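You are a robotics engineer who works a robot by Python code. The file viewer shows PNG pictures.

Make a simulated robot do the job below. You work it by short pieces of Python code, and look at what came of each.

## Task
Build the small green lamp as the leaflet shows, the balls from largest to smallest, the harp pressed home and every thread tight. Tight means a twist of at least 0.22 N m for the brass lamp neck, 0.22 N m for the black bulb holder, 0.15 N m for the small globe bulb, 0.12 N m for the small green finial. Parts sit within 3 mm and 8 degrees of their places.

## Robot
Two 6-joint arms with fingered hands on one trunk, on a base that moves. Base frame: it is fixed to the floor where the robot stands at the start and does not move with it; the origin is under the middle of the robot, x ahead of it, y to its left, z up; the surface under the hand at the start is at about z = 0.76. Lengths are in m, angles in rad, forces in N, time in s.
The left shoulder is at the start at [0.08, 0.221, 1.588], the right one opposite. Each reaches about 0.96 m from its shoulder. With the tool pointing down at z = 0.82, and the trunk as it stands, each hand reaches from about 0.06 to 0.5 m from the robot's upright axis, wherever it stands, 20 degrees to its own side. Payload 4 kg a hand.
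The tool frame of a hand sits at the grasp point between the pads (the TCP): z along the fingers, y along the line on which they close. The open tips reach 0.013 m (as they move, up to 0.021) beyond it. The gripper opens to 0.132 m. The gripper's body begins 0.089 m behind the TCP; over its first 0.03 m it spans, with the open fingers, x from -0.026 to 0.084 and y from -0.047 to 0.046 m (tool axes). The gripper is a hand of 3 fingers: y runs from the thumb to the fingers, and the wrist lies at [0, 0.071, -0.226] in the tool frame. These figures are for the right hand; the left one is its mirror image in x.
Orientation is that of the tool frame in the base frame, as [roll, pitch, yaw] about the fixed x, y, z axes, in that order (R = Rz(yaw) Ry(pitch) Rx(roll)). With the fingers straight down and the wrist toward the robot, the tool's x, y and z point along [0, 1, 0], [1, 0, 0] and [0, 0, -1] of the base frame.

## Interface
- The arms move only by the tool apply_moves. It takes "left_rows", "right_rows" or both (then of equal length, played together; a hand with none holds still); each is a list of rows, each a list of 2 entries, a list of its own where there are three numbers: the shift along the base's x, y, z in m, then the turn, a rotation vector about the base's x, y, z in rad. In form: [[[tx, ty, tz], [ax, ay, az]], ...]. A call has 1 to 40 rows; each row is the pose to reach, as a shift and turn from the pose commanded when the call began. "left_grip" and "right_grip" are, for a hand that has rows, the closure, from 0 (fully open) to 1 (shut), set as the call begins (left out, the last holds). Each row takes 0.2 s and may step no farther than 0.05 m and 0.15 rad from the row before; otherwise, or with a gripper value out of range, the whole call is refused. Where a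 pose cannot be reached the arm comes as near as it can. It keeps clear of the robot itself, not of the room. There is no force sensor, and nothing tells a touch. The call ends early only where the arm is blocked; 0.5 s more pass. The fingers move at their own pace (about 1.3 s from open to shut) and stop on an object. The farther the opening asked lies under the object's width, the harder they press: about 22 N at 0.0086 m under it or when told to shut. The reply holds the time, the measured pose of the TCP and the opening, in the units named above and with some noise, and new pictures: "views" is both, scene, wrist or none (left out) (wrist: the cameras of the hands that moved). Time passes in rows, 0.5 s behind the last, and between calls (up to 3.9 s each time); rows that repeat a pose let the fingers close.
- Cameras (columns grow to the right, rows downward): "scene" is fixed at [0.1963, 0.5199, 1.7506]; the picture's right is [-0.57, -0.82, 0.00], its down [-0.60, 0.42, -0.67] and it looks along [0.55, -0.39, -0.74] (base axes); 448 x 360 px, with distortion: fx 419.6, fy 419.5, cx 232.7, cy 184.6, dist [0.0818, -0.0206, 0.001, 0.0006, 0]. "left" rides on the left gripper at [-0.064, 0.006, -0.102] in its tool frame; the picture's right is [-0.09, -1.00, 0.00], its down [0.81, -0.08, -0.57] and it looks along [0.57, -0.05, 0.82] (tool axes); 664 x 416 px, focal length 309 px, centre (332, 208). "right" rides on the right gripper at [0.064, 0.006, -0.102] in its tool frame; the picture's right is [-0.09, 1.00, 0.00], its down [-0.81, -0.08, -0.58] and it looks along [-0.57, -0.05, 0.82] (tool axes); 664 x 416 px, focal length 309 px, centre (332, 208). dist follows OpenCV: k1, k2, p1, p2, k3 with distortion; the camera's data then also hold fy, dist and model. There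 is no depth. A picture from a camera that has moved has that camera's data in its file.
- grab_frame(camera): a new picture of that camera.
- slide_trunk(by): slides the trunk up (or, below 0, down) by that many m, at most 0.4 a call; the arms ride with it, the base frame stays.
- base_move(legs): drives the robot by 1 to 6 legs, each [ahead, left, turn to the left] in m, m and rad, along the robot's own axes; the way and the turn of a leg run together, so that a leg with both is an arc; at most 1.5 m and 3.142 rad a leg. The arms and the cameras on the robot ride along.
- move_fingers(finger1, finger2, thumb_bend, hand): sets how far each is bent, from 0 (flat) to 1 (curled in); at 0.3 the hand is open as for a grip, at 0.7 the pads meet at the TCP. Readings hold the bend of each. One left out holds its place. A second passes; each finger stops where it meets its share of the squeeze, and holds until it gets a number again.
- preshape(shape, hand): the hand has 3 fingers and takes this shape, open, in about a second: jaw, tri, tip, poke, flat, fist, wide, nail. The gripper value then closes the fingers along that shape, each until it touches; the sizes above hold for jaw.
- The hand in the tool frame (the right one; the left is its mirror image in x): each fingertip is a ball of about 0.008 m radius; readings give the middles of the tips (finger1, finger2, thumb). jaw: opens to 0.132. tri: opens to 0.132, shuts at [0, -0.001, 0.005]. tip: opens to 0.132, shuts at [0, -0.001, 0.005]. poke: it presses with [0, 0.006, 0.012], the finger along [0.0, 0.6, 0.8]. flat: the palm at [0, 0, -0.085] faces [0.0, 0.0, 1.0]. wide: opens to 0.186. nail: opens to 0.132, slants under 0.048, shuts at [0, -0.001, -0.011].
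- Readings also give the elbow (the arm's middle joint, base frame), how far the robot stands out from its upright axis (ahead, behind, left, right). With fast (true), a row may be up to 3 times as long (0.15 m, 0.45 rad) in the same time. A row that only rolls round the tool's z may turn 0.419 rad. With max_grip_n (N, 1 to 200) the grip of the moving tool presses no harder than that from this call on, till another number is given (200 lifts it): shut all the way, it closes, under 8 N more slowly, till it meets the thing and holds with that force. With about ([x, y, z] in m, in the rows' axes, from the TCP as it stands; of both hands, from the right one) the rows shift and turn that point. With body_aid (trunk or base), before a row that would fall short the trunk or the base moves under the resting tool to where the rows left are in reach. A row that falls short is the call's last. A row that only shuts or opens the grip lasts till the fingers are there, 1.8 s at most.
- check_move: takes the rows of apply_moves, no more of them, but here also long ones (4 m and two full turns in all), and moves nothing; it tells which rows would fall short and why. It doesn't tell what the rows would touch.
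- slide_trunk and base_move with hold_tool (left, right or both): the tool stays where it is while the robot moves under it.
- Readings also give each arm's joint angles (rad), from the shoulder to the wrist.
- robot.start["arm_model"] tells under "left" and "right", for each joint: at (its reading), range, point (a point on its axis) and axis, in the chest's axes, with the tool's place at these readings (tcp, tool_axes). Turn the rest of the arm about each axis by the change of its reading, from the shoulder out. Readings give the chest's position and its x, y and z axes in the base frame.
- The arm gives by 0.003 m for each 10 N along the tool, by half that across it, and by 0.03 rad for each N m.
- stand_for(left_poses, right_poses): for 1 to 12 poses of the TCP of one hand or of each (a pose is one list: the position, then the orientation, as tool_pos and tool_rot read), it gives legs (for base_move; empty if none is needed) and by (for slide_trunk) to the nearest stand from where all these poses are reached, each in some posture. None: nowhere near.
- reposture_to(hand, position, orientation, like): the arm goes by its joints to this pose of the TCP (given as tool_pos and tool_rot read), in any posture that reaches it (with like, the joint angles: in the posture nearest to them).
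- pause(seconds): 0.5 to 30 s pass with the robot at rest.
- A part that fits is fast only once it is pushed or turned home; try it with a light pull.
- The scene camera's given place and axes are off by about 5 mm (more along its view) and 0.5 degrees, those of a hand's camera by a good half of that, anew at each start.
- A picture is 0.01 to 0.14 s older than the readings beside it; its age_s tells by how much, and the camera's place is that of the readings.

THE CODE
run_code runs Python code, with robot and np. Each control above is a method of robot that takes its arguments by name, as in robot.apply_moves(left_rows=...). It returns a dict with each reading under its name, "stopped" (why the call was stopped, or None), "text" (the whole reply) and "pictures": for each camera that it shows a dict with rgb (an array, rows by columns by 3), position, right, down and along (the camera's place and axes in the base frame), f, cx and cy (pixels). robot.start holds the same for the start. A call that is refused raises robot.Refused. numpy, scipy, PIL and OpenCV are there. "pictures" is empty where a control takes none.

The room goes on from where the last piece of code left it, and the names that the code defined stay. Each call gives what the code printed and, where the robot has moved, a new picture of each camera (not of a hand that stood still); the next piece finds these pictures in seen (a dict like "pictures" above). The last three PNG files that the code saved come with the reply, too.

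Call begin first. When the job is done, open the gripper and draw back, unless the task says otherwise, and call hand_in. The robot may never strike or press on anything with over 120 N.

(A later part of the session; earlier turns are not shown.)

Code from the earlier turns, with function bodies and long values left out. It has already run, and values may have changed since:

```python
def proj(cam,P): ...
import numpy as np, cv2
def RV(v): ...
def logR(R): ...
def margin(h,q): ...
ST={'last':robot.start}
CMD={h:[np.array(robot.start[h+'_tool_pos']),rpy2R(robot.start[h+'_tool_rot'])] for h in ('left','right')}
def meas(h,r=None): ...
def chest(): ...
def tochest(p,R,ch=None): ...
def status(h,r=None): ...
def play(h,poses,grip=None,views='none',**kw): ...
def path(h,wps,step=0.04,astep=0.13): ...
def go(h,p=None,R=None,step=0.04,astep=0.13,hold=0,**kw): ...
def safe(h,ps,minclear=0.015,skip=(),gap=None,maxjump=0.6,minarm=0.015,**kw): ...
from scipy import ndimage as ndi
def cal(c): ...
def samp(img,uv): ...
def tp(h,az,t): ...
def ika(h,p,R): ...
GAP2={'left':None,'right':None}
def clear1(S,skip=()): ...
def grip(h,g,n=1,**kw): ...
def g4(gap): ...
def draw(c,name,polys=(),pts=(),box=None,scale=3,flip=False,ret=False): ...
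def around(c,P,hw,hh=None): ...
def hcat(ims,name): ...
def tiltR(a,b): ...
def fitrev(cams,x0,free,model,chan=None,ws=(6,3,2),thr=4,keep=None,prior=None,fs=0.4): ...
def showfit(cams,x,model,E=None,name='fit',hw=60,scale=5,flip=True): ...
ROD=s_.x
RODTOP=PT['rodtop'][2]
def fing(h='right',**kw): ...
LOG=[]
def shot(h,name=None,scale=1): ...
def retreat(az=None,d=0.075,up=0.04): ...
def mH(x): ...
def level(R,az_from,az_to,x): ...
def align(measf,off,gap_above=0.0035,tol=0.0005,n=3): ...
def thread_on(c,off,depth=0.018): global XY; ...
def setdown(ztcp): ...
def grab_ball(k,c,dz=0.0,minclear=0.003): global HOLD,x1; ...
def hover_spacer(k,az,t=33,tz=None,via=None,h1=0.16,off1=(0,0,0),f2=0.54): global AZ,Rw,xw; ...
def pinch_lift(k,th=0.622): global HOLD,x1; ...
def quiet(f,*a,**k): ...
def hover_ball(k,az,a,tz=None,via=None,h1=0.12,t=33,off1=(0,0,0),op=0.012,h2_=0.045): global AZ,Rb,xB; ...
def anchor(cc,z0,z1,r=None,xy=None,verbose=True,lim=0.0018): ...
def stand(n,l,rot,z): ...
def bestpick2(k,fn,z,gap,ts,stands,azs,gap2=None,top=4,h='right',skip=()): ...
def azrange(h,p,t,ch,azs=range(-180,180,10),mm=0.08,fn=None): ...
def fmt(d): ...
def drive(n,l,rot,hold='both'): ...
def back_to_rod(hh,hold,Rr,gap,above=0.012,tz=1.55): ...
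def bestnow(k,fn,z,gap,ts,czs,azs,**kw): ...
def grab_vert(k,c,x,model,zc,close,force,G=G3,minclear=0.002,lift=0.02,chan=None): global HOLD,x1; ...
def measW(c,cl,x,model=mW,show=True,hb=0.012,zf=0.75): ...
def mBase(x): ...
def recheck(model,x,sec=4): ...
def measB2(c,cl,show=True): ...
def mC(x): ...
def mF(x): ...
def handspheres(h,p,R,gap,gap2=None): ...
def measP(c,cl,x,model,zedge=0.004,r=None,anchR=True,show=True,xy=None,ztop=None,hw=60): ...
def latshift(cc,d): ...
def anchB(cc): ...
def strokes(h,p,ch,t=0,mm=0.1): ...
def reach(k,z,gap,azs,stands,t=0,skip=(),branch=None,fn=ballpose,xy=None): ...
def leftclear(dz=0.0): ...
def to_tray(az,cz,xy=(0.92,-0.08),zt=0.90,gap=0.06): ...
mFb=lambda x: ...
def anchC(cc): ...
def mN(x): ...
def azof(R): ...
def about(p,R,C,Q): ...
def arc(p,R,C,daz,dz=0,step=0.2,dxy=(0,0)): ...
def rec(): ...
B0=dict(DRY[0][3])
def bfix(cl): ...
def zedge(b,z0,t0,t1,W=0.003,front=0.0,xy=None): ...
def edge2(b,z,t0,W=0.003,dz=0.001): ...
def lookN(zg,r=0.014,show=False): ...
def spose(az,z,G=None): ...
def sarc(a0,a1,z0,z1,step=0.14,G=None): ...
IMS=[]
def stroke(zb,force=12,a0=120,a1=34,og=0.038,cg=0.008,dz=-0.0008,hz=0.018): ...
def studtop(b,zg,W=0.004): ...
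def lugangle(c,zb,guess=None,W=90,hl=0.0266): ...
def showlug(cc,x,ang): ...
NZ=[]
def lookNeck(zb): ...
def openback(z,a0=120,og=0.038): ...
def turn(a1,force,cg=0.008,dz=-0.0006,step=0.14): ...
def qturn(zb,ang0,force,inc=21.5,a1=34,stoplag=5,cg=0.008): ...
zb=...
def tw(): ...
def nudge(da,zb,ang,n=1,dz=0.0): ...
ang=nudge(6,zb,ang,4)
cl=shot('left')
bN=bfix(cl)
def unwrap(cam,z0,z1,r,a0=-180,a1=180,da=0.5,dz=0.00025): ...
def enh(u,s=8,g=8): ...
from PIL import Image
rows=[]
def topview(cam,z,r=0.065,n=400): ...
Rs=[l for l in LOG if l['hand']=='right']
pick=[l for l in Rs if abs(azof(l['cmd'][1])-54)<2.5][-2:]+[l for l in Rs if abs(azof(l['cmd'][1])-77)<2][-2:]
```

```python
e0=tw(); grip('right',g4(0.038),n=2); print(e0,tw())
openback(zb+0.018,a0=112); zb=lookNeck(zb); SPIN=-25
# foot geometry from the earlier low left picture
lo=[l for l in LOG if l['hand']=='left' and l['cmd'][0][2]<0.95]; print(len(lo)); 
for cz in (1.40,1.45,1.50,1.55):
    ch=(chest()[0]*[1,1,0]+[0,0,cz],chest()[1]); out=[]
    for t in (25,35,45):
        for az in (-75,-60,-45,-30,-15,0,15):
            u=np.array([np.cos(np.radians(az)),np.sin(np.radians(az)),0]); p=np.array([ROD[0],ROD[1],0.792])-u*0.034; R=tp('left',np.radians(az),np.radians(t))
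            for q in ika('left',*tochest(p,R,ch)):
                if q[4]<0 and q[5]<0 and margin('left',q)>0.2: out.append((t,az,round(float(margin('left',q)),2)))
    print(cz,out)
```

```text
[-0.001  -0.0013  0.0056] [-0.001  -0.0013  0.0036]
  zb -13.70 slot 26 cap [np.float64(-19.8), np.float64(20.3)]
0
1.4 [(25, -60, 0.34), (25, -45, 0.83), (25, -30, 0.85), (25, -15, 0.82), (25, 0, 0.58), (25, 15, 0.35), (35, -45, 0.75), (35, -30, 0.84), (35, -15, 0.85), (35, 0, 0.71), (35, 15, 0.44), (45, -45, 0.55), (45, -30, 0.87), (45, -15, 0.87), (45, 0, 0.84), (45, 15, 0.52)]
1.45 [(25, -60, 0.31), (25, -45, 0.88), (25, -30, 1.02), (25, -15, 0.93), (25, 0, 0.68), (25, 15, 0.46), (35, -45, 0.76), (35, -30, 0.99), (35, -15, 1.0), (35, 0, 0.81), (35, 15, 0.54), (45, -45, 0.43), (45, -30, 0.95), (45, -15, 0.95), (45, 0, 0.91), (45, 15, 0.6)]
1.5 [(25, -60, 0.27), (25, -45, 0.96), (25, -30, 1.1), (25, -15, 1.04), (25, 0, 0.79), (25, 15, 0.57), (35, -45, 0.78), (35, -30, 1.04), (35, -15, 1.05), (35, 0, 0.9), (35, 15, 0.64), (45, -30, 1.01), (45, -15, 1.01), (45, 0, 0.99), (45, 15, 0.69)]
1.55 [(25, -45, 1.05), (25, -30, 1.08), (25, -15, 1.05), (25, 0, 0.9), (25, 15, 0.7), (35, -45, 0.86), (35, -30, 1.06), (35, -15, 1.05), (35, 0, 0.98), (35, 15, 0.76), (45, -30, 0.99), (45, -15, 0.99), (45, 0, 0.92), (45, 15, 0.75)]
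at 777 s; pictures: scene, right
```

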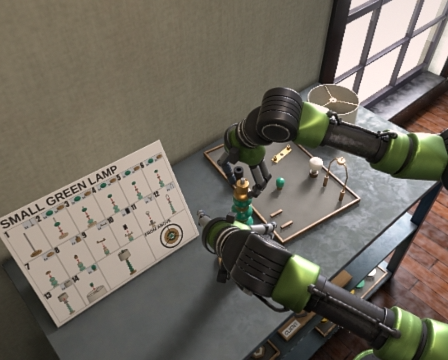

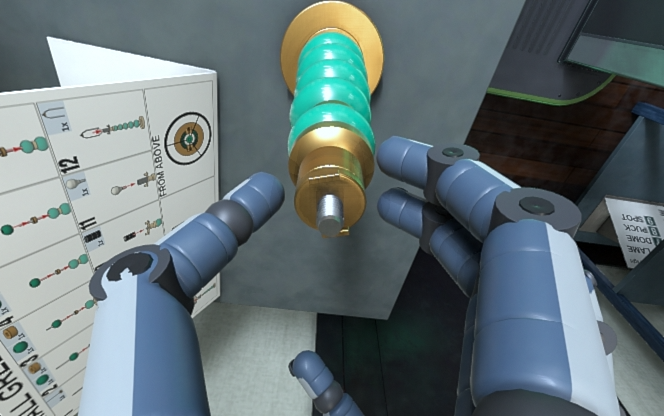

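```python
OBS=[CMD['left'][0].copy(),CMD['left'][1].copy()]
azL=-30; u=np.array([np.cos(np.radians(azL)),np.sin(np.radians(azL)),0]); RL=tp('left',np.radians(azL),np.radians(35))
grip('left',g4(0.05),n=1)
safe('left',path('left',[(np.array([ROD[0],ROD[1],0.92])-u*0.105,RL,0.035),(np.array([ROD[0],ROD[1],0.835])-u*0.085,RL,0.025)]),gap=0.05,minclear=0.01); go('left',hold=1); status('left')
cl=shot('left'); b=cal(cl)
def mFoot(x): r,h,r2,h2=x[5:9]; return x[:3],tiltR(x[3],x[4]),[([(r,0),(r,h)],True),([(r,h)],False),([(r2,h)],False),([(r2,h2)],False)]
xB=np.array([ROD[0],ROD[1],0.76,0,0,0.0595,0.020,0.037,0.030]); showfit([b],xB,mFoot,hw=170,scale=3)
```

```text
chk left n=9 ikerr 0.0000 margin 0.29 jump 0.26 clear 0.036 ('f2nailtip', 'stack', 8) arms 0.059 ('f2nailtip', 'other-f2nailtip', 0) qend [-0.02 -0.21  1.42 -0.66 -0.43 -1.48]
left t 782.8 pos [0.6229 0.1868 0.8349] err [-2.  -1.2 -0.1] rerr [-0.004 -0.003 -0.001] gap 0.0498 q [-0.016, -0.223, 0.0, 1.443, -0.653, -0.436, -1.489] stop None
at 783 s; pictures: scene, left, fit.png
```

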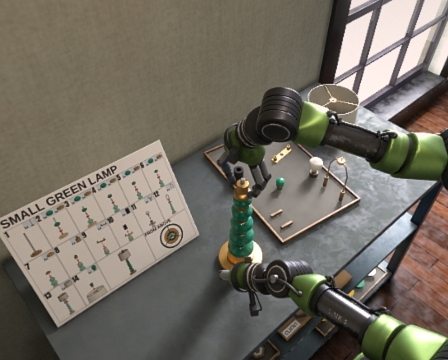

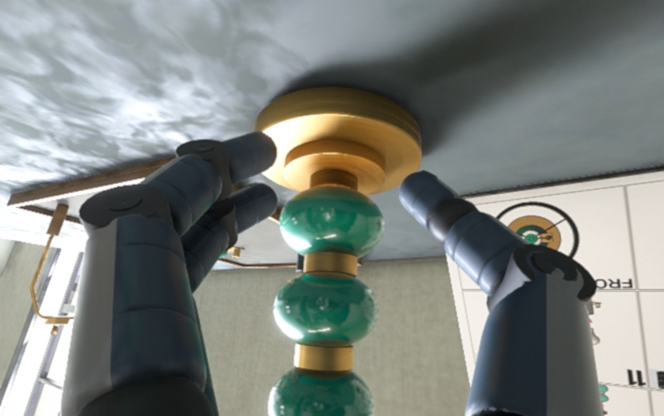

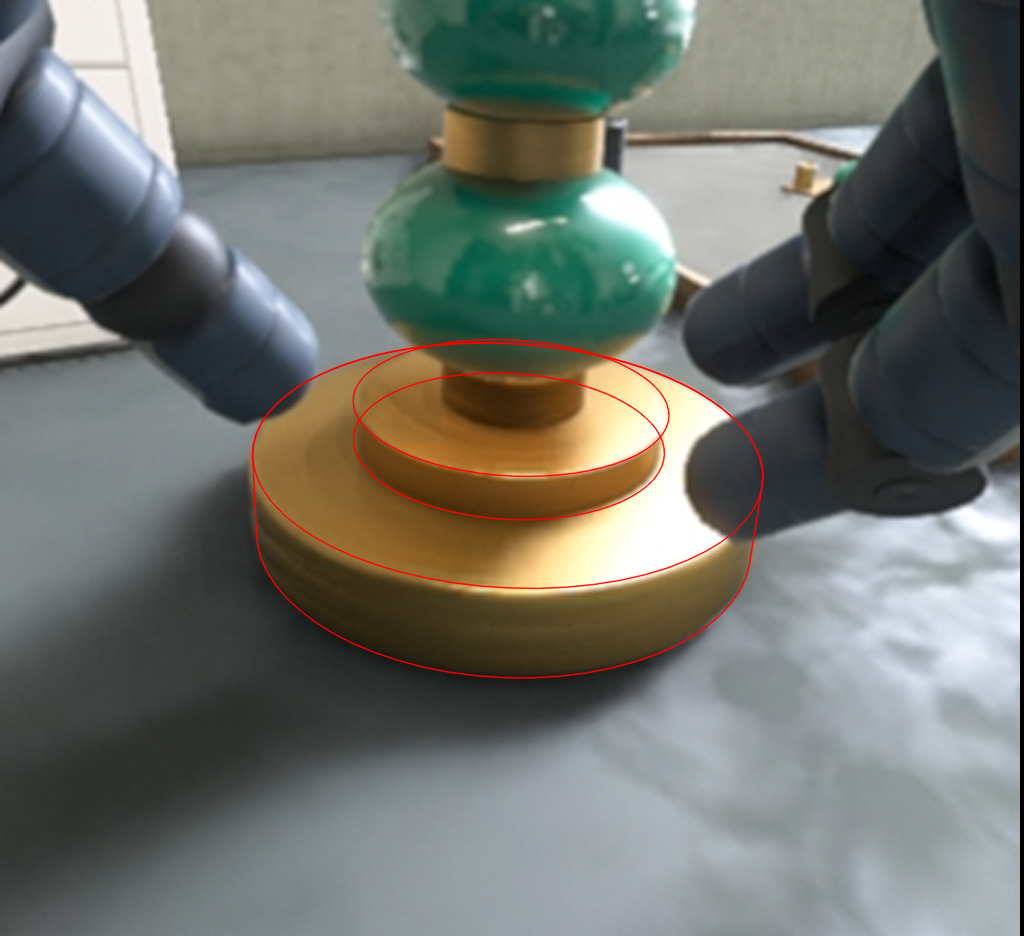

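```python
def stackclear(S):
    best=(9,)
    prof=[(0.036,z) for z in np.arange(0.78,0.7901,0.002)]+[(r,0.79) for r in np.arange(0.017,0.036,0.002)]
    for zc,a_,b_ in [(0.8265,0.035,0.027),(0.887,0.032,0.025),(0.937,0.029,0.022)]:
        prof+=[(a_*np.cos(t),zc+b_*np.sin(t)) for t in np.linspace(-1.2,1.2,40)]
    prof=np.array(prof)
    for P,r,nm in S:
        d=np.hypot(prof[:,0]-np.hypot(*(P[:2]-ROD[:2])),prof[:,1]-P[2]).min()-r
        best=min(best,(d,nm))
    return best
def presspose(az,t,gap,rr=0.049):
    R=tp('left',np.radians(az),np.radians(t)); th=np.array([0,-(gap/2+0.008),0.004]); f=np.array([-0.012,gap/2+0.008,0.005])
    if (R@np.array([0.012,0,0]))[2]<0: f[0]=0.012
    d=R@(f-th); ax=np.cross(d,[0,0,1]); ax/=np.linalg.norm(ax); R=RV(-ax*np.arcsin(d[2]/np.linalg.norm(d)))@R
    d=R@(f-th); L=np.linalg.norm(d); n=np.array([-d[1],d[0],0])/L; u=np.array([np.cos(np.radians(az)),np.sin(np.radians(az)),0]); n*=np.sign(n@u)
    mid=np.array([ROD[0],ROD[1],0.780+0.0095])-n*np.sqrt(rr**2-L*L/4)
    return mid-R@((f+th)/2),R
for t in (30,40,50):
    for gap in (0.04,0.05,0.06,0.07):
        p,R=presspose(-30,t,gap); S=handspheres('left',p,R,gap)
        low=sorted([(round(P[2]-r-0.78,4),nm,round(np.hypot(*(P[:2]-ROD[:2])),3)) for P,r,nm in S])[:4]
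        print(t,gap,stackclear(S),[(float(a),b,float(c)) for a,b,c in low],clear1(S,skip=('lbase','stack','stack3','stack4','rod')))
```

```text
30 0.04 (np.float64(-0.0016222141882976026), 'f2dist') [(-0.0034, 'thnailtip', 0.048), (-0.0021, 'f1nailtip', 0.049), (-0.0006, 'thnailtip', 0.045), (0.0006, 'thtip', 0.049)] (0.0022904901826704786, 'f2tip', 'cap')
30 0.05 (np.float64(-0.0004696354412851338), 'f2nailtip') [(-0.0034, 'thnailtip', 0.049), (-0.0021, 'f1nailtip', 0.05), (-0.0005, 'thnailtip', 0.046), (0.0006, 'thtip', 0.049)] (0.004748192814109823, 'f2tip', 'cap')
30 0.06 (np.float64(0.00029916758507684627), 'f2nailtip') [(-0.0034, 'thnailtip', 0.049), (-0.0022, 'f1nailtip', 0.05), (-0.0005, 'thnailtip', 0.047), (0.0006, 'thtip', 0.049)] (0.007869266188037297, 'f2tip', 'cap')
30 0.07 (np.float64(0.0010377653661083931), 'f2j2') [(-0.0034, 'thnailtip', 0.049), (-0.0022, 'f1nailtip', 0.05), (-0.0004, 'thnailtip', 0.048), (0.0006, 'thtip', 0.049)] (0.011955940617232073, 'f2tip', 'cap')
40 0.04 (np.float64(-0.0009087223557410181), 'f2tip') [(-0.003, 'thnailtip', 0.047), (-0.0016, 'f1nailtip', 0.048), (0.0007, 'thnailtip', 0.044), (0.0007, 'thtip', 0.048)] (0.003790730282550347, 'f2tip', 'cap')
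40 0.05 (np.float64(0.000400329788744035), 'f2tip') [(-0.0029, 'thnailtip', 0.047), (-0.0017, 'f1nailtip', 0.049), (0.0007, 'thtip', 0.049), (0.0008, 'thnailtip', 0.045)] (0.005879324879480837, 'f2tip', 'cap')
40 0.06 (np.float64(0.0015904520285974291), 'f2dist') [(-0.0029, 'thnailtip', 0.048), (-0.0017, 'f1nailtip', 0.049), (0.0007, 'thtip', 0.049), (0.0009, 'thnailtip', 0.046)] (0.008570108398055314, 'f2tip', 'cap')
40 0.07 (np.float64(0.002726520281436721), 'f2j2') [(-0.0029, 'thnailtip', 0.049), (-0.0017, 'f1nailtip', 0.05), (0.0007, 'thtip', 0.049), (0.0009, 'thnailtip', 0.048)] (0.012145303311579089, 'f2tip', 'cap')
50 0.04 (np.float64(-0.0015450566759994512), 'f2tip') [(-0.0022, 'thnailtip', 0.046), (-0.0009, 'f1nailtip', 0.047), (0.0009, 'thtip', 0.048), (0.0015, 'f1tip', 0.049)] (0.005789543357446591, 'f2tip', 'cap')
50 0.05 (np.float64(-0.00032081767420715206), 'f2tip') [(-0.0022, 'thnailtip', 0.046), (-0.001, 'f1nailtip', 0.048), (0.0009, 'thtip', 0.048), (0.0015, 'f1tip', 0.049)] (0.007448830309081899, 'f2tip', 'cap')
50 0.06 (np.float64(0.0012790203004704962), 'f2tip') [(-0.0022, 'thnailtip', 0.047), (-0.001, 'f1nailtip', 0.048), (0.0009, 'thtip', 0.049), (0.0015, 'f1tip', 0.049)] (0.009624453285134737, 'f2tip', 'cap')
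50 0.07 (np.float64(0.00354182565300617), 'f2dist') [(-0.0021, 'thnailtip', 0.048), (-0.001, 'f1nailtip', 0.049), (0.0009, 'thtip', 0.049), (0.0015, 'f1tip', 0.049)] (0.012567961188259886, 'f2tip', 'cap')
at 783 s; pictures: none, as the robot has not moved
```

```python
grip('left',g4(0.06),n=1); print(ST['last']['left_bend']); fing('left',finger2=0.30); GAP2['left']=0.13
pP,RP=presspose(-30,42,0.06,rr=0.050)
S=handspheres('left',pP,RP,0.06,0.13); print(stackclear(S))
hov=pP+[0,0,0.010]-u*0.006
ps=path('left',[(pP+[0,0,0.025]-u*0.03,RP,0.02),(hov,RP,0.01)])
print(min(stackclear(handspheres('left',p,R,0.06,0.13)) for p,R in ps))
safe('left',ps,gap=0.06,minclear=0.002,skip=('lbase','stack','stack3','stack4','rod','cap')); go('left',hold=1); status('left')
cl=shot('left'); b=cal(cl); xB2,e,_=fitrev([b],xB,[0,1],mFoot,None,ws=(5,3,2)); print(xB2[:2]-ROD[:2],e); showfit([b],xB2,mFoot,hw=200,scale=2.5)
```

```text
[0.52, 0.52, 0.52]
{'finger2': 0.3} [[-0.0117, 0.0379, 0.0065], [0.0122, 0.0677, 0.0073], [0.0001, -0.0386, 0.0038]] [0.52, 0.34, 0.52] 0.0627 None
(np.float64(0.005588604625721269), 'thtip')
(np.float64(0.01118153605273052), 'thtip')
chk left n=5 ikerr 0.0000 margin 0.98 jump 0.14 clear 0.027 ('thnailtip', 'table', 4) arms 0.113 ('hand', 'other-f2nailtip', 4) qend [-0.01 -0.06  1.15 -0.6  -0.29 -1.4 ]
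left t 786.7 pos [0.6673 0.1669 0.808 ] err [-2.  -0.4  1.2] rerr [ 0.    -0.003  0.   ] gap 0.0627 q [-0.01, -0.072, 0.0, 1.18, -0.592, -0.291, -1.403] stop None
[-0.0006 -0.0004] 0.8246059322997112
at 787 s; pictures: scene, left, fit.png
```

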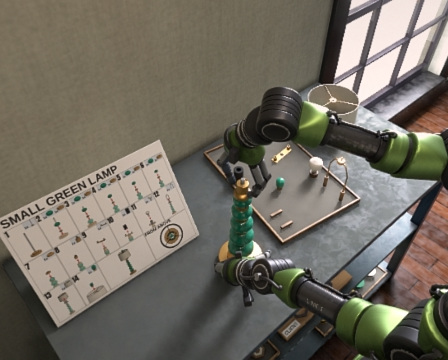

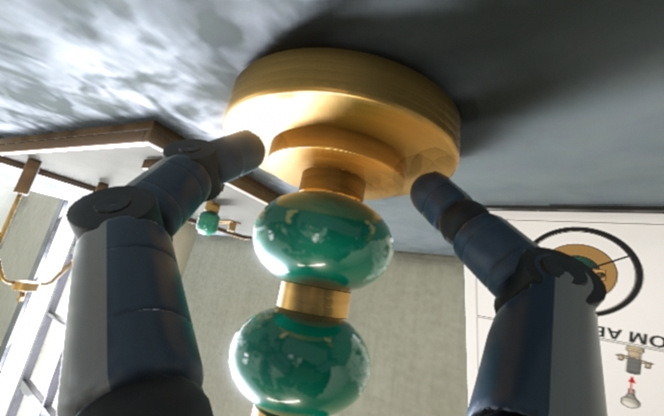

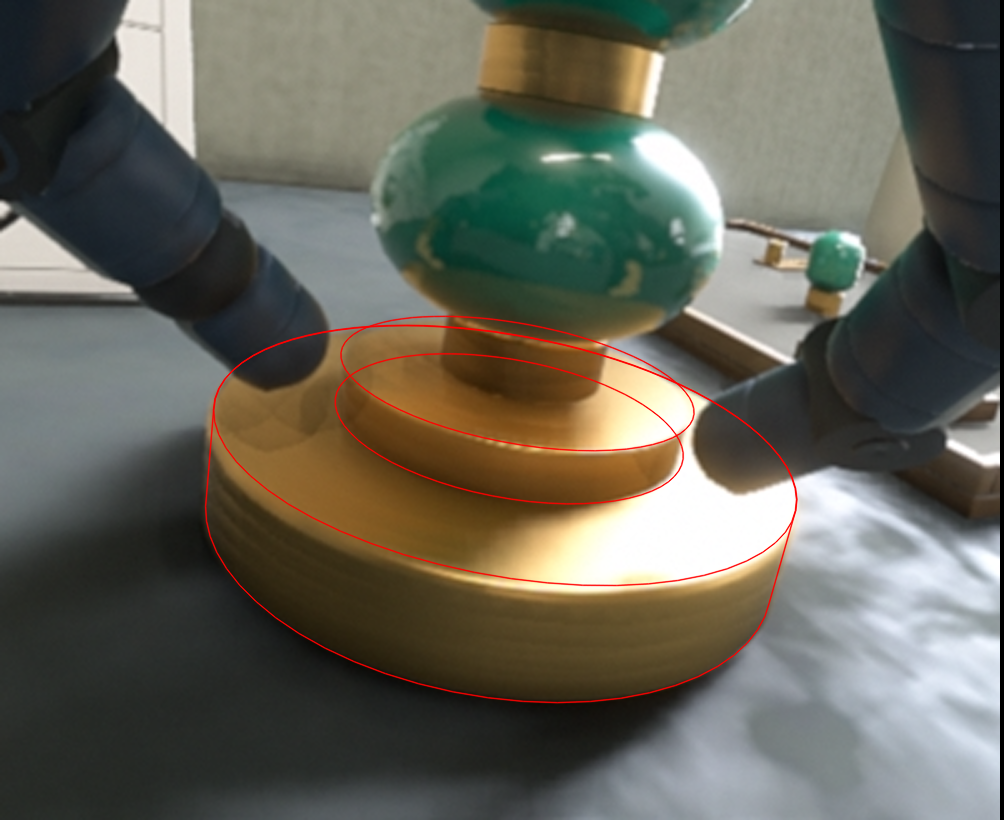

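```python
go('left',pP+[0.001,0,0.003],step=0.004,hold=1); status('left')
for i in range(5):
    go('left',CMD['left'][0]+[0,0,-0.002],step=0.002,hold=1); status('left'); print('   ',ST['last']['left_fingertips'])
    if meas('left')[0][2]-CMD['left'][0][2]>0.0045: break
cl=shot('left'); b=cal(cl); xB2,e,_=fitrev([b],xB,[0,1],mFoot,None,ws=(5,3,2)); print(xB2[:2]-ROD[:2],e); showfit([b],xB2,mFoot,hw=200,scale=2.5)
```

```text
left t 787.9 pos [0.6732 0.1647 0.8016] err [-2.3  0.4  1.8] rerr [ 0.    -0.003  0.   ] gap 0.0627 q [-0.023, -0.045, 0.0, 1.127, -0.667, -0.276, -1.318] stop None
left t 788.5 pos [0.6738 0.1631 0.7988] err [-1.7 -1.2  1. ] rerr [ 0.    -0.003 -0.002] gap 0.0627 q [-0.023, -0.042, 0.0, 1.119, -0.681, -0.272, -1.306] stop None
    [[-0.0117, 0.0379, 0.0065], [0.0127, 0.0741, 0.0049], [0.0001, -0.0386, 0.0038]]
left t 789.2 pos [0.674  0.1634 0.7983] err [-1.5 -0.9  2.5] rerr [ 0.003 -0.006  0.   ] gap 0.0627 q [-0.023, -0.038, 0.0, 1.11, -0.702, -0.267, -1.283] stop None
    [[-0.0117, 0.0379, 0.0065], [0.0127, 0.0741, 0.0049], [0.0001, -0.0386, 0.0038]]
left t 789.8 pos [0.6761 0.1627 0.7992] err [ 0.6 -1.6  5.4] rerr [ 0.006 -0.009 -0.   ] gap 0.0619 q [-0.023, -0.038, 0.0, 1.105, -0.73, -0.26, -1.258] stop None
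    [[-0.0117, 0.0379, 0.0065], [0.0127, 0.0741, 0.0049], [-0.0008, -0.0381, 0.0034]]
[ 0.0006 -0.0015] 0.8847114236083939
at 790 s; pictures: scene, left, fit.png
```

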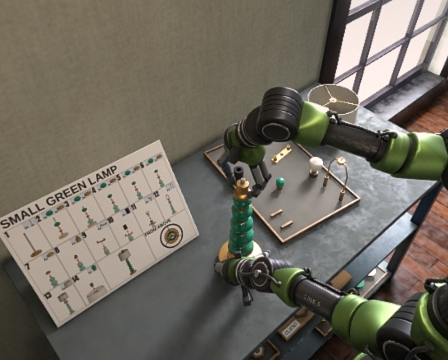

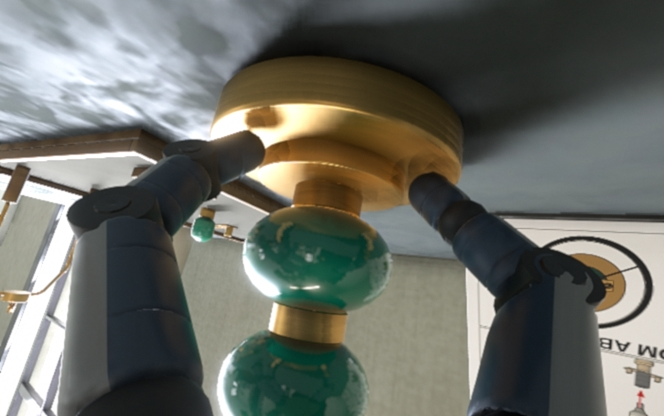

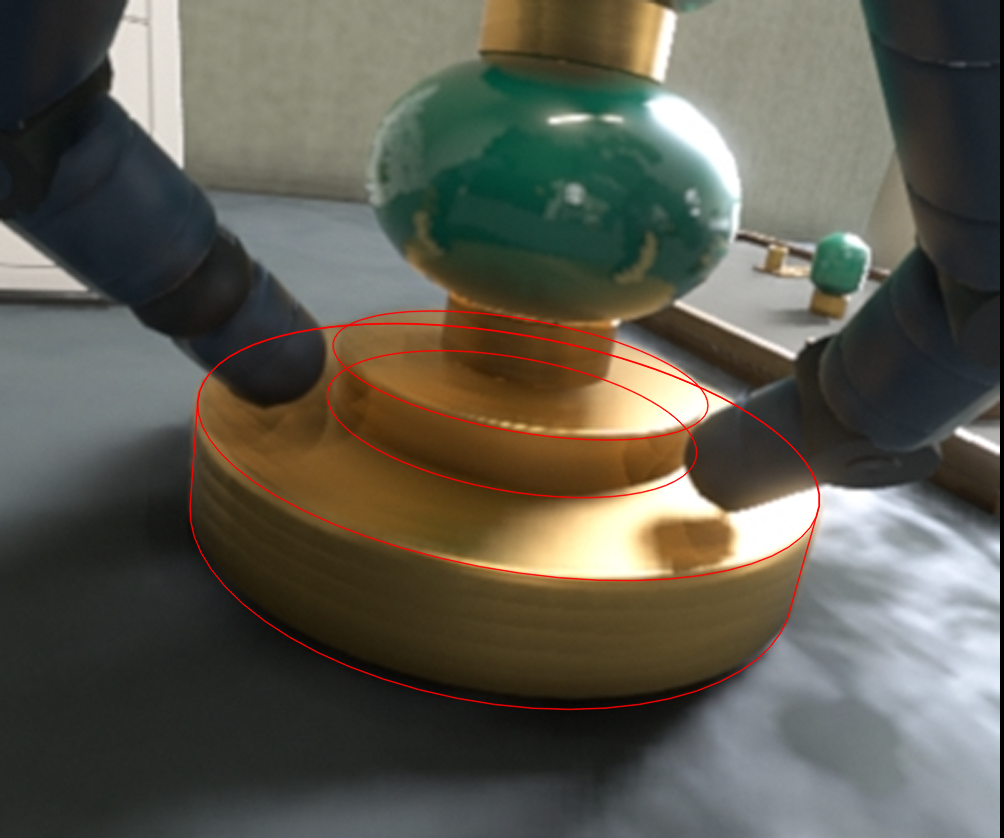

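```python
p,R=CMD['left']; th=p+R@[0,-0.038,0.004]; f=p+R@[-0.012,0.038,0.006]; d=f-th; ax=np.cross([0,0,1],d); ax/=np.linalg.norm(ax)
p2,R2=about(p,R,th,RV(ax*0.03)); print((p2+R2@[-0.012,0.038,0.006]-f)*1000)
go('left',p2,R2,step=0.002,hold=1); status('left'); print(ST['last']['left_fingertips']); PRESS=(p2.copy(),R2.copy())
cl=shot('left'); draw(cal(cl),'l',box=(150,20,520,260),scale=3,flip=True)
ang=NZ[-1][1]; print('open',tw())
grip('right',g4(0.008),n=1,max_grip_n=20); print('closed',tw(),ST['last']['right_finger_gap'])
ang=nudge(5,zb,ang,4); hcat(IMS[-2:],'lugs')
```

```text
[ 0.0333  0.0463 -2.3082]
left t 790.6 pos [0.6757 0.1635 0.7979] err [ 0.4 -0.6  5.2] rerr [-0.007  0.002 -0.002] gap 0.0623 q [-0.033, -0.037, 0.0, 1.1, -0.808, -0.264, -1.183] stop None
[[-0.0117, 0.0384, 0.0054], [0.0127, 0.0741, 0.0049], [-0.0008, -0.0381, 0.0034]]
open [ 0.0025 -0.0007  0.0018]
closed [ 0.0025 -0.0007  0.0018] 0.0236
   az 107.0 slot 20.5 rerr [ 0.0023 -0.0041  0.0021] twist 0.07 gap 0.0233 lag [ 1.7 -0.1 -0.7]
   az 102.0 slot 16.0 rerr [ 0.0013 -0.0013  0.0054] twist 0.18 gap 0.0233 lag [ 1.7 -0.2 -0.6]
   az 97.0 slot 11.5 rerr [-0.0008 -0.0017  0.0006] twist 0.02 gap 0.0233 lag [ 1.6 -0.3 -0.7]
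   az 92.0 slot 6.0 rerr [-0.0001  0.0016  0.0069] twist 0.23 gap 0.0233 lag [ 1.5 -0.9  0.3]
at 795 s; pictures: scene, right, l.png, lugs.png
```

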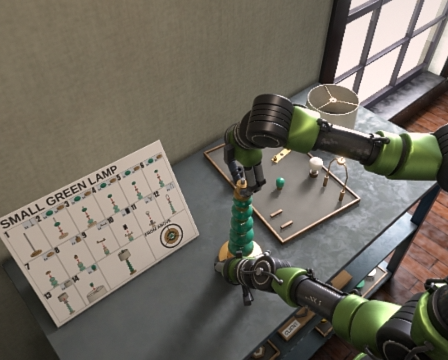

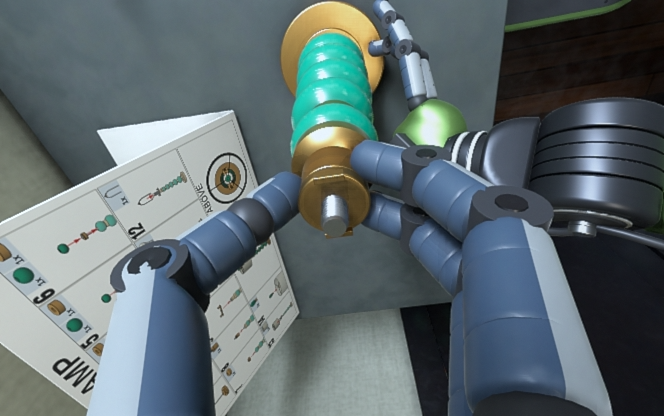

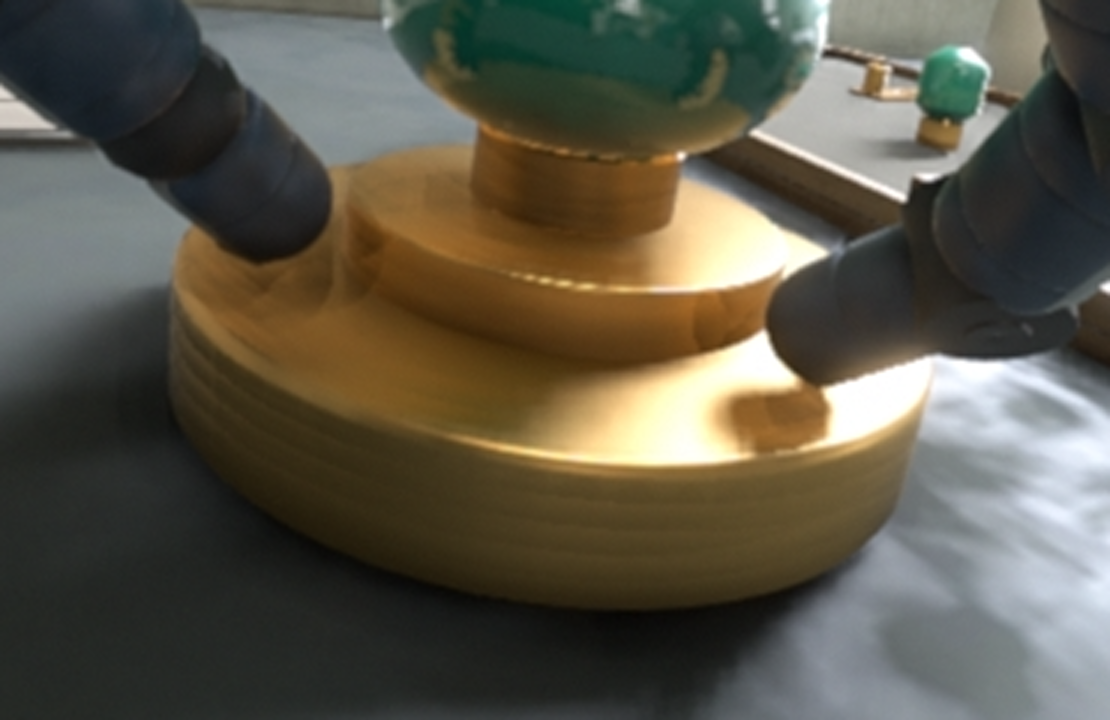

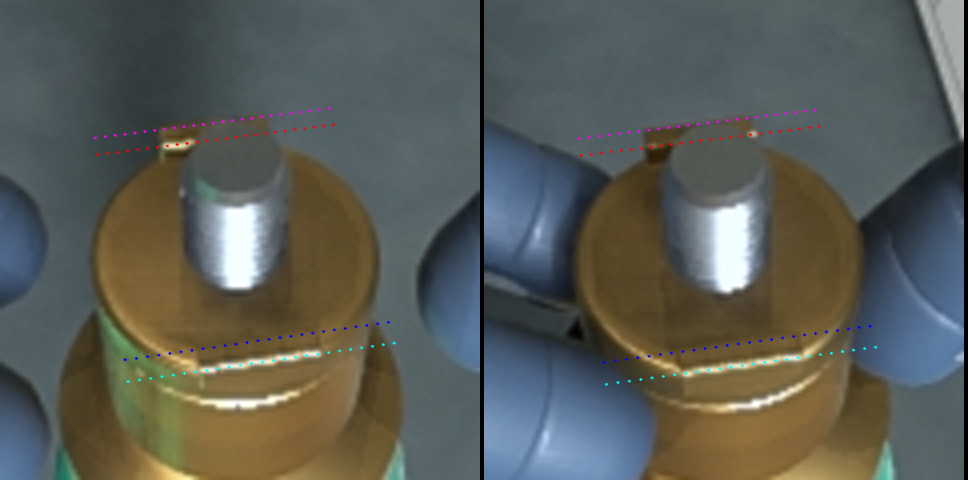

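```python
SPIN=0
def tighten(zb,ang,da=7,amin=36,lim=0.012,maxlag=12):
    a0=azof(CMD['right'][1]); ang0=ang
    while azof(CMD['right'][1])-da>amin-0.5:
        ang=nudge(da,zb,ang,1)
        if tw()[2]>lim or (ang-ang0)+(a0-azof(CMD['right'][1]))>maxlag: return True,ang
    return False,ang
hit,ang=tighten(zb,ang); hcat(IMS[-2:],'lugs'); status('left')
```

```text
az 85.0 slot -0.5 rerr [-0.003  -0.0003  0.0051] twist 0.17 gap 0.0233 lag [ 1.3 -1.   0.3]
   az 78.0 slot -7.5 rerr [-0.0013 -0.0014  0.0052] twist 0.17 gap 0.0233 lag [ 1.2 -1.1  0.3]
   az 71.0 slot -15.5 rerr [-0.004  -0.0024  0.0054] twist 0.18 gap 0.0232 lag [ 1.2 -1.3 -0.7]
   az 64.0 slot -20.5 rerr [-0.002  -0.0019  0.0086] twist 0.29 gap 0.0232 lag [ 1.1 -1.4 -0.8]
   az 57.0 slot -27.0 rerr [-0.0036 -0.0019  0.0068] twist 0.23 gap 0.0227 lag [ 1.  -1.6 -0.6]
   az 50.0 slot -35.0 rerr [ 0.0014 -0.0046  0.0009] twist 0.03 gap 0.0229 lag [-1.3 -1.3 -0.5]
   az 43.0 slot -41.5 rerr [ 0.0009 -0.0033  0.0031] twist 0.10 gap 0.0226 lag [-1.3 -1.2 -0.3]
   az 36.0 slot -49.5 rerr [-0.0035 -0.0013  0.0043] twist 0.14 gap 0.0225 lag [-1.4 -1.1 -0.3]
left t 804.0 pos [0.6759 0.1631 0.7979] err [ 0.6 -1.   5.2] rerr [-0.002 -0.002 -0.002] gap 0.0623 q [-0.033, -0.038, 0.0, 1.101, -0.806, -0.262, -1.185] stop None
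at 804 s; pictures: scene, right, lugs.png
```

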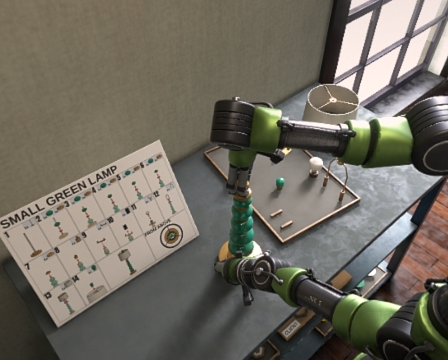

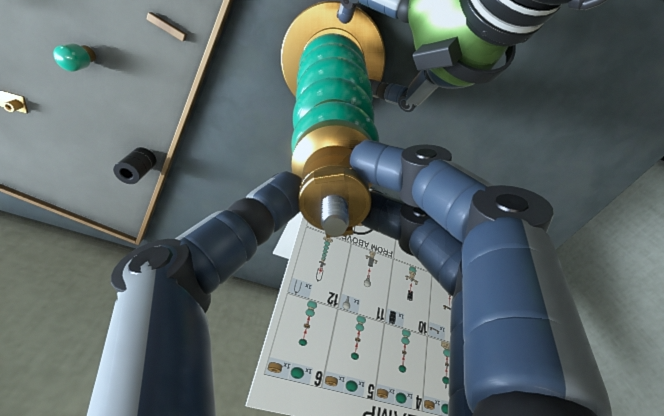

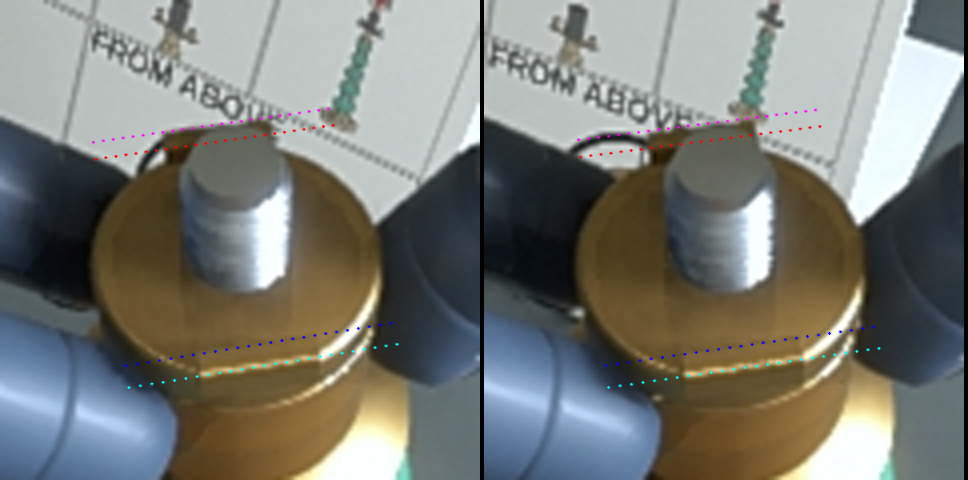

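```python
zb=RODTOP-0.0140
def regrip(zb,ang,force=20,a0=118,hz=0.018):
    openback(zb+hz,a0=a0); c=shot('right'); ang,x,cc=lugangle(c,zb,guess=ang,W=10); print('open: slot',ang,tw(),np.round((x[:2]-ROD[:2])*1000,1))
    grip('right',g4(0.008),n=1,max_grip_n=force); return ang
ang=regrip(zb,ang); hit,ang=tighten(zb,ang,da=10); hcat(IMS[-2:],'lugs'); status('left')
```

```text
open: slot -53.5 [0.001  0.0046 0.0001] [-0.2 -0.4]
   az 108.0 slot -63.5 rerr [-0.003   0.0028  0.0026] twist 0.09 gap 0.0227 lag [-0.1  0.4 -0.8]
   az 98.0 slot -70.5 rerr [0.0027 0.002  0.0052] twist 0.17 gap 0.022 lag [-0.1  0.6 -0.6]
   az 88.0 slot -82.0 rerr [0.0023 0.0075 0.0017] twist 0.06 gap 0.0221 lag [-0.1  0.5 -0.6]
   az 78.0 slot -91.5 rerr [0.0044 0.0017 0.0052] twist 0.17 gap 0.0223 lag [-0.1  0.6 -0.6]
   az 68.0 slot -102.0 rerr [ 0.0007 -0.0009  0.0018] twist 0.06 gap 0.0224 lag [-0.4 -0.7 -1.2]
   az 58.0 slot -112.5 rerr [0.0033 0.0034 0.0033] twist 0.11 gap 0.0215 lag [-0.4 -0.7 -1.3]
   az 48.0 slot -121.0 rerr [0.0037 0.0056 0.0038] twist 0.13 gap 0.0215 lag [-0.1 -0.7 -1.2]
   az 38.0 slot -129.5 rerr [0.0013 0.001  0.0014] twist 0.05 gap 0.0223 lag [-0.6 -0.6  0.2]
left t 819.8 pos [0.6756 0.1626 0.7975] err [ 0.3 -1.5  4.8] rerr [-0.004 -0.001 -0.002] gap 0.0624 q [-0.035, -0.038, 0.0, 1.101, -0.808, -0.264, -1.182] stop None
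at 820 s; pictures: scene, lugs.png
```

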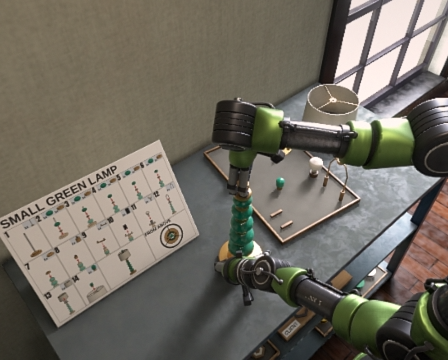

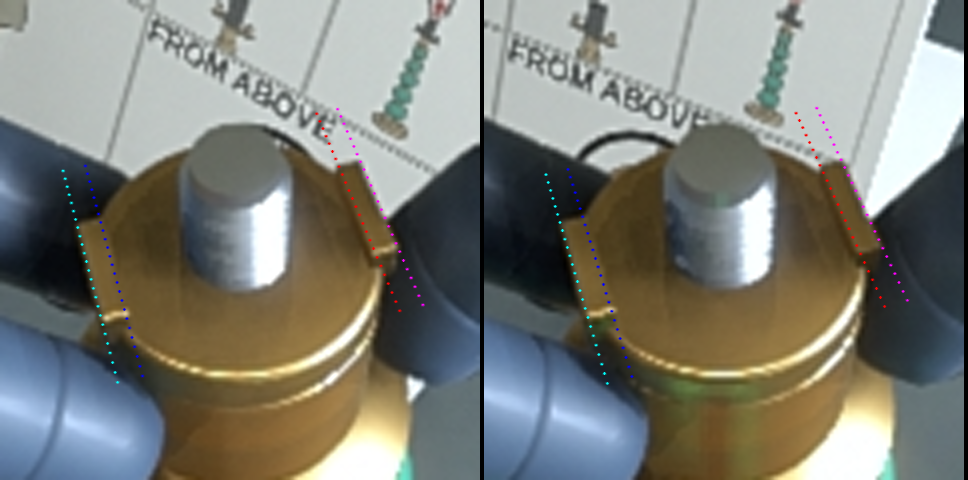

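```python
zb=RODTOP-0.0143
ang=regrip(zb,ang); hit,ang=tighten(zb,ang,da=10); hcat(IMS[-2:],'lugs'); status('left')
```

```text
open: slot -132.5 [-0.0038 -0.0013 -0.0039] [-0.4 -0.3]
   az 108.0 slot -138.5 rerr [-0.0018  0.0022  0.0066] twist 0.22 gap 0.024 lag [ 1.5 -0.  -0.3]
   az 98.0 slot -149.0 rerr [-0.0023  0.0023  0.0022] twist 0.07 gap 0.024 lag [ 1.4 -0.1 -0.4]
   az 88.0 slot -159.0 rerr [-0.002   0.0007  0.0047] twist 0.16 gap 0.0239 lag [ 1.7 -1.9 -1.1]
   az 78.0 slot -168.0 rerr [-0.0009  0.0008  0.0052] twist 0.17 gap 0.0239 lag [ 1.4 -2.1 -1.1]
   az 68.0 slot -177.5 rerr [0.0015 0.0011 0.0028] twist 0.09 gap 0.0239 lag [ 1.1 -1.9 -1.2]
   az 58.0 slot -186.5 rerr [0.0044 0.0015 0.0053] twist 0.18 gap 0.0239 lag [ 1.1 -1.9 -1.1]
   az 48.0 slot -197.0 rerr [-0.0004  0.0025  0.0008] twist 0.03 gap 0.0237 lag [-0.  -1.8 -1.3]
   az 38.0 slot -208.5 rerr [0.0006 0.0018 0.0034] twist 0.11 gap 0.0237 lag [ 0.  -1.6 -1.3]
left t 834.8 pos [0.6756 0.1624 0.7975] err [ 0.3 -1.7  4.8] rerr [-0.004 -0.001 -0.   ] gap 0.0623 q [-0.035, -0.037, 0.0, 1.1, -0.808, -0.264, -1.182] stop None
at 835 s; pictures: scene, lugs.png
```

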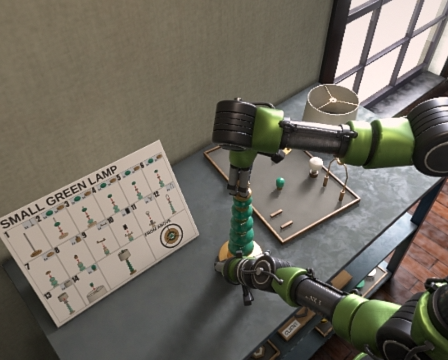

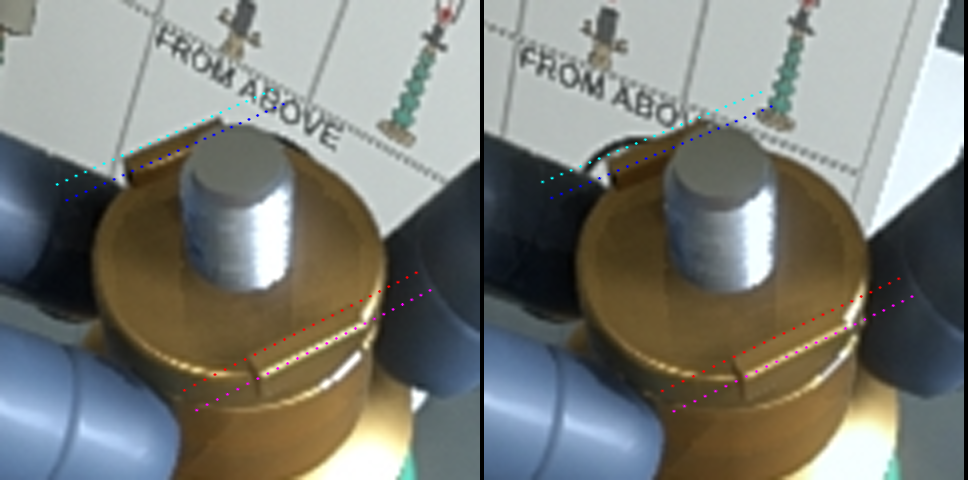

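```python
l0=[l for l in LOG if l['hand']=='left'][-1]; l1=shot('left'); print(l0['cmd'][0],l1['cmd'][0])
def cr(l): return l['rgb'][40:330,190:480][::-1,::-1].astype(float)
A,B_=cr(l0),cr(l1)
big=lambda u:np.array(Image.fromarray(u).resize((870,870),Image.BICUBIC))
Image.fromarray(np.hstack([big(enh(A,4,14)),big(enh(B_,4,14))])).save('enh.png')
Image.fromarray(np.hstack([big(A.astype(np.uint8)),big(B_.astype(np.uint8))])).save('raw.png')
```

```text
[0.6753 0.1641 0.7927] [0.6753 0.1641 0.7927]
at 835 s; pictures: enh.png, raw.png
```

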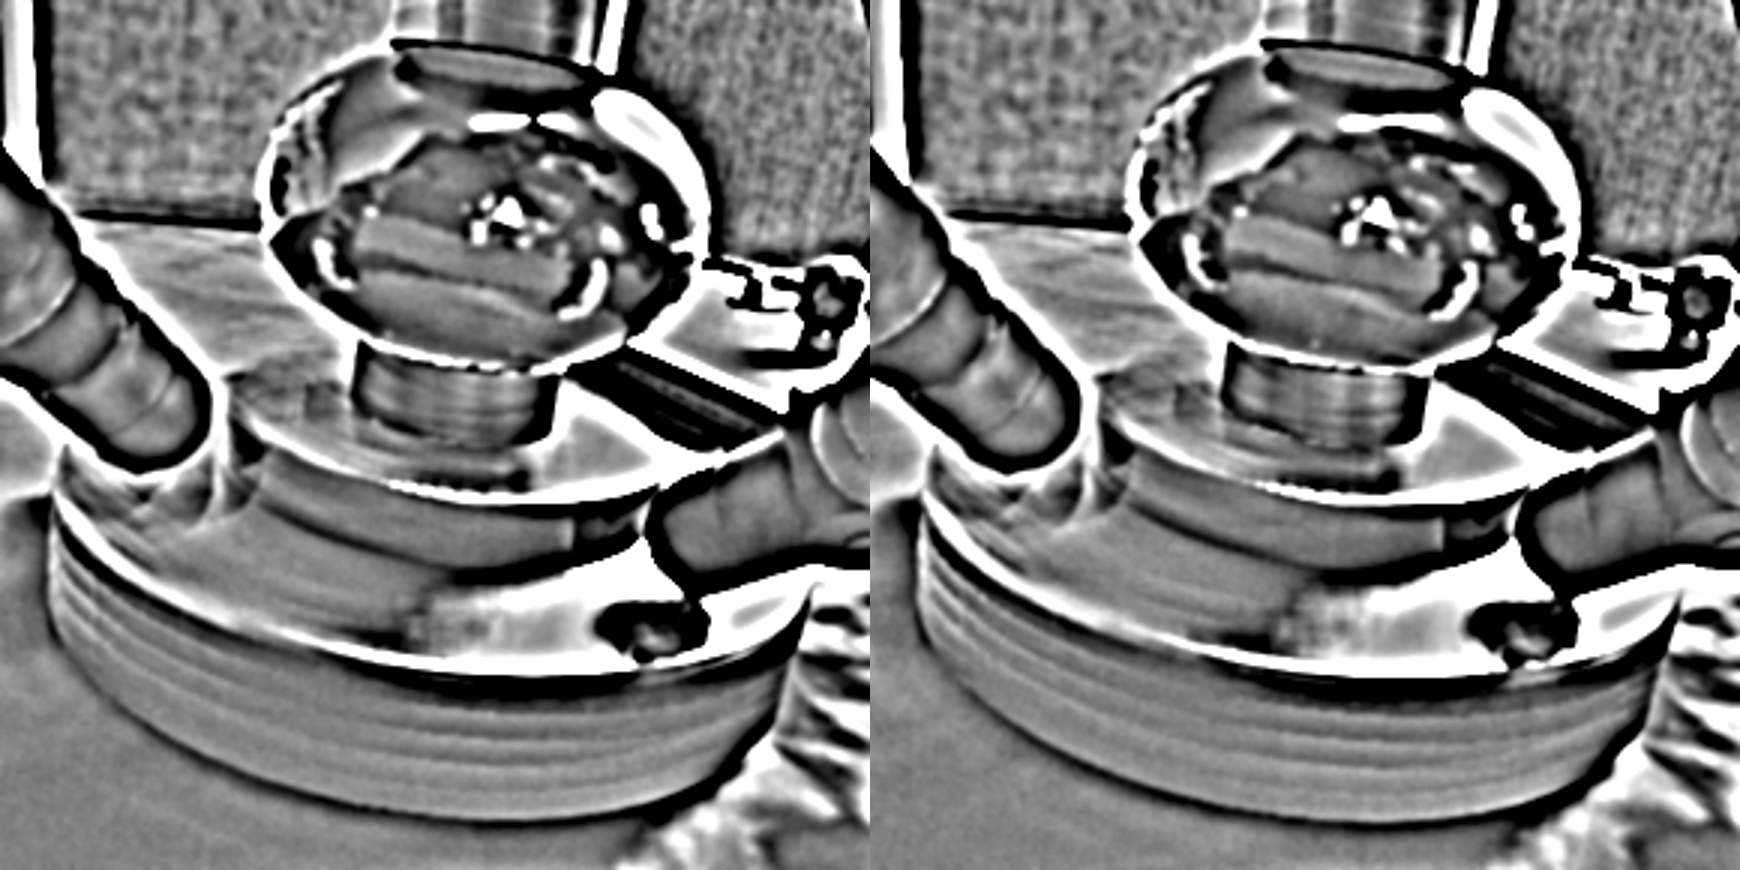

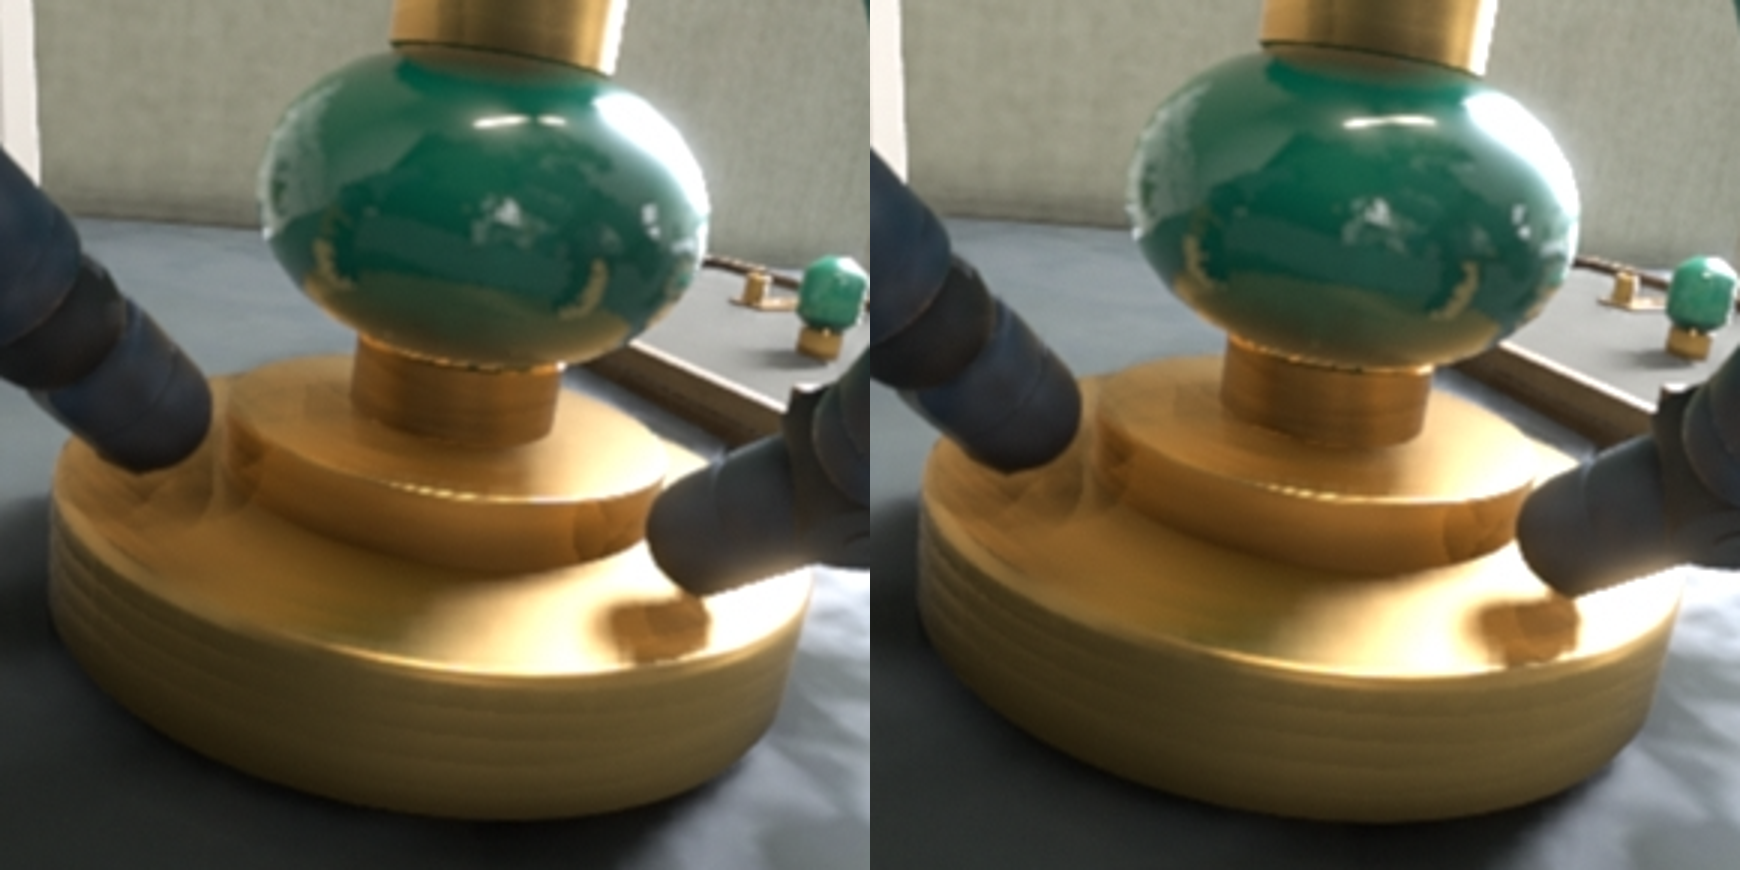

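```python
zb=RODTOP-0.0146
ang=regrip(zb,ang); hit,ang=tighten(zb,ang,da=10); hcat(IMS[-2:],'lugs'); status('left')
```

```text
open: slot -207.5 [ 0.0037  0.0037 -0.0029] [ 0.1 -0.5]
   az 108.0 slot -216.0 rerr [-0.0008  0.0025  0.0036] twist 0.12 gap 0.024 lag [ 1.3 -0.9 -1. ]
   az 98.0 slot -226.0 rerr [0.0023 0.005  0.0052] twist 0.17 gap 0.024 lag [-0.7 -1.  -2. ]
   az 88.0 slot -235.0 rerr [0.002  0.0003 0.0027] twist 0.09 gap 0.0239 lag [-0.6 -0.9 -2.1]
   az 78.0 slot -243.5 rerr [0.0011 0.0055 0.0062] twist 0.21 gap 0.0235 lag [-0.7 -0.7 -1.9]
   az 68.0 slot -256.0 rerr [ 0.0016 -0.0013  0.0058] twist 0.19 gap 0.0234 lag [-0.8 -0.8 -1.7]
   az 58.0 slot -265.0 rerr [-0.0007  0.0046  0.0063] twist 0.21 gap 0.0235 lag [-0.7 -0.9 -1.6]
   az 48.0 slot -275.5 rerr [ 0.0019 -0.0009  0.0048] twist 0.16 gap 0.0235 lag [ 1.2 -0.4 -2.7]
   az 38.0 slot -285.5 rerr [-0.0001  0.0012  0.0014] twist 0.05 gap 0.0231 lag [ 0.9 -0.3 -2.5]
left t 850.4 pos [0.6758 0.1624 0.7975] err [ 0.5 -1.7  4.8] rerr [-0.004 -0.001 -0.002] gap 0.0621 q [-0.035, -0.038, 0.0, 1.101, -0.808, -0.264, -1.182] stop None
at 850 s; pictures: scene, lugs.png
```

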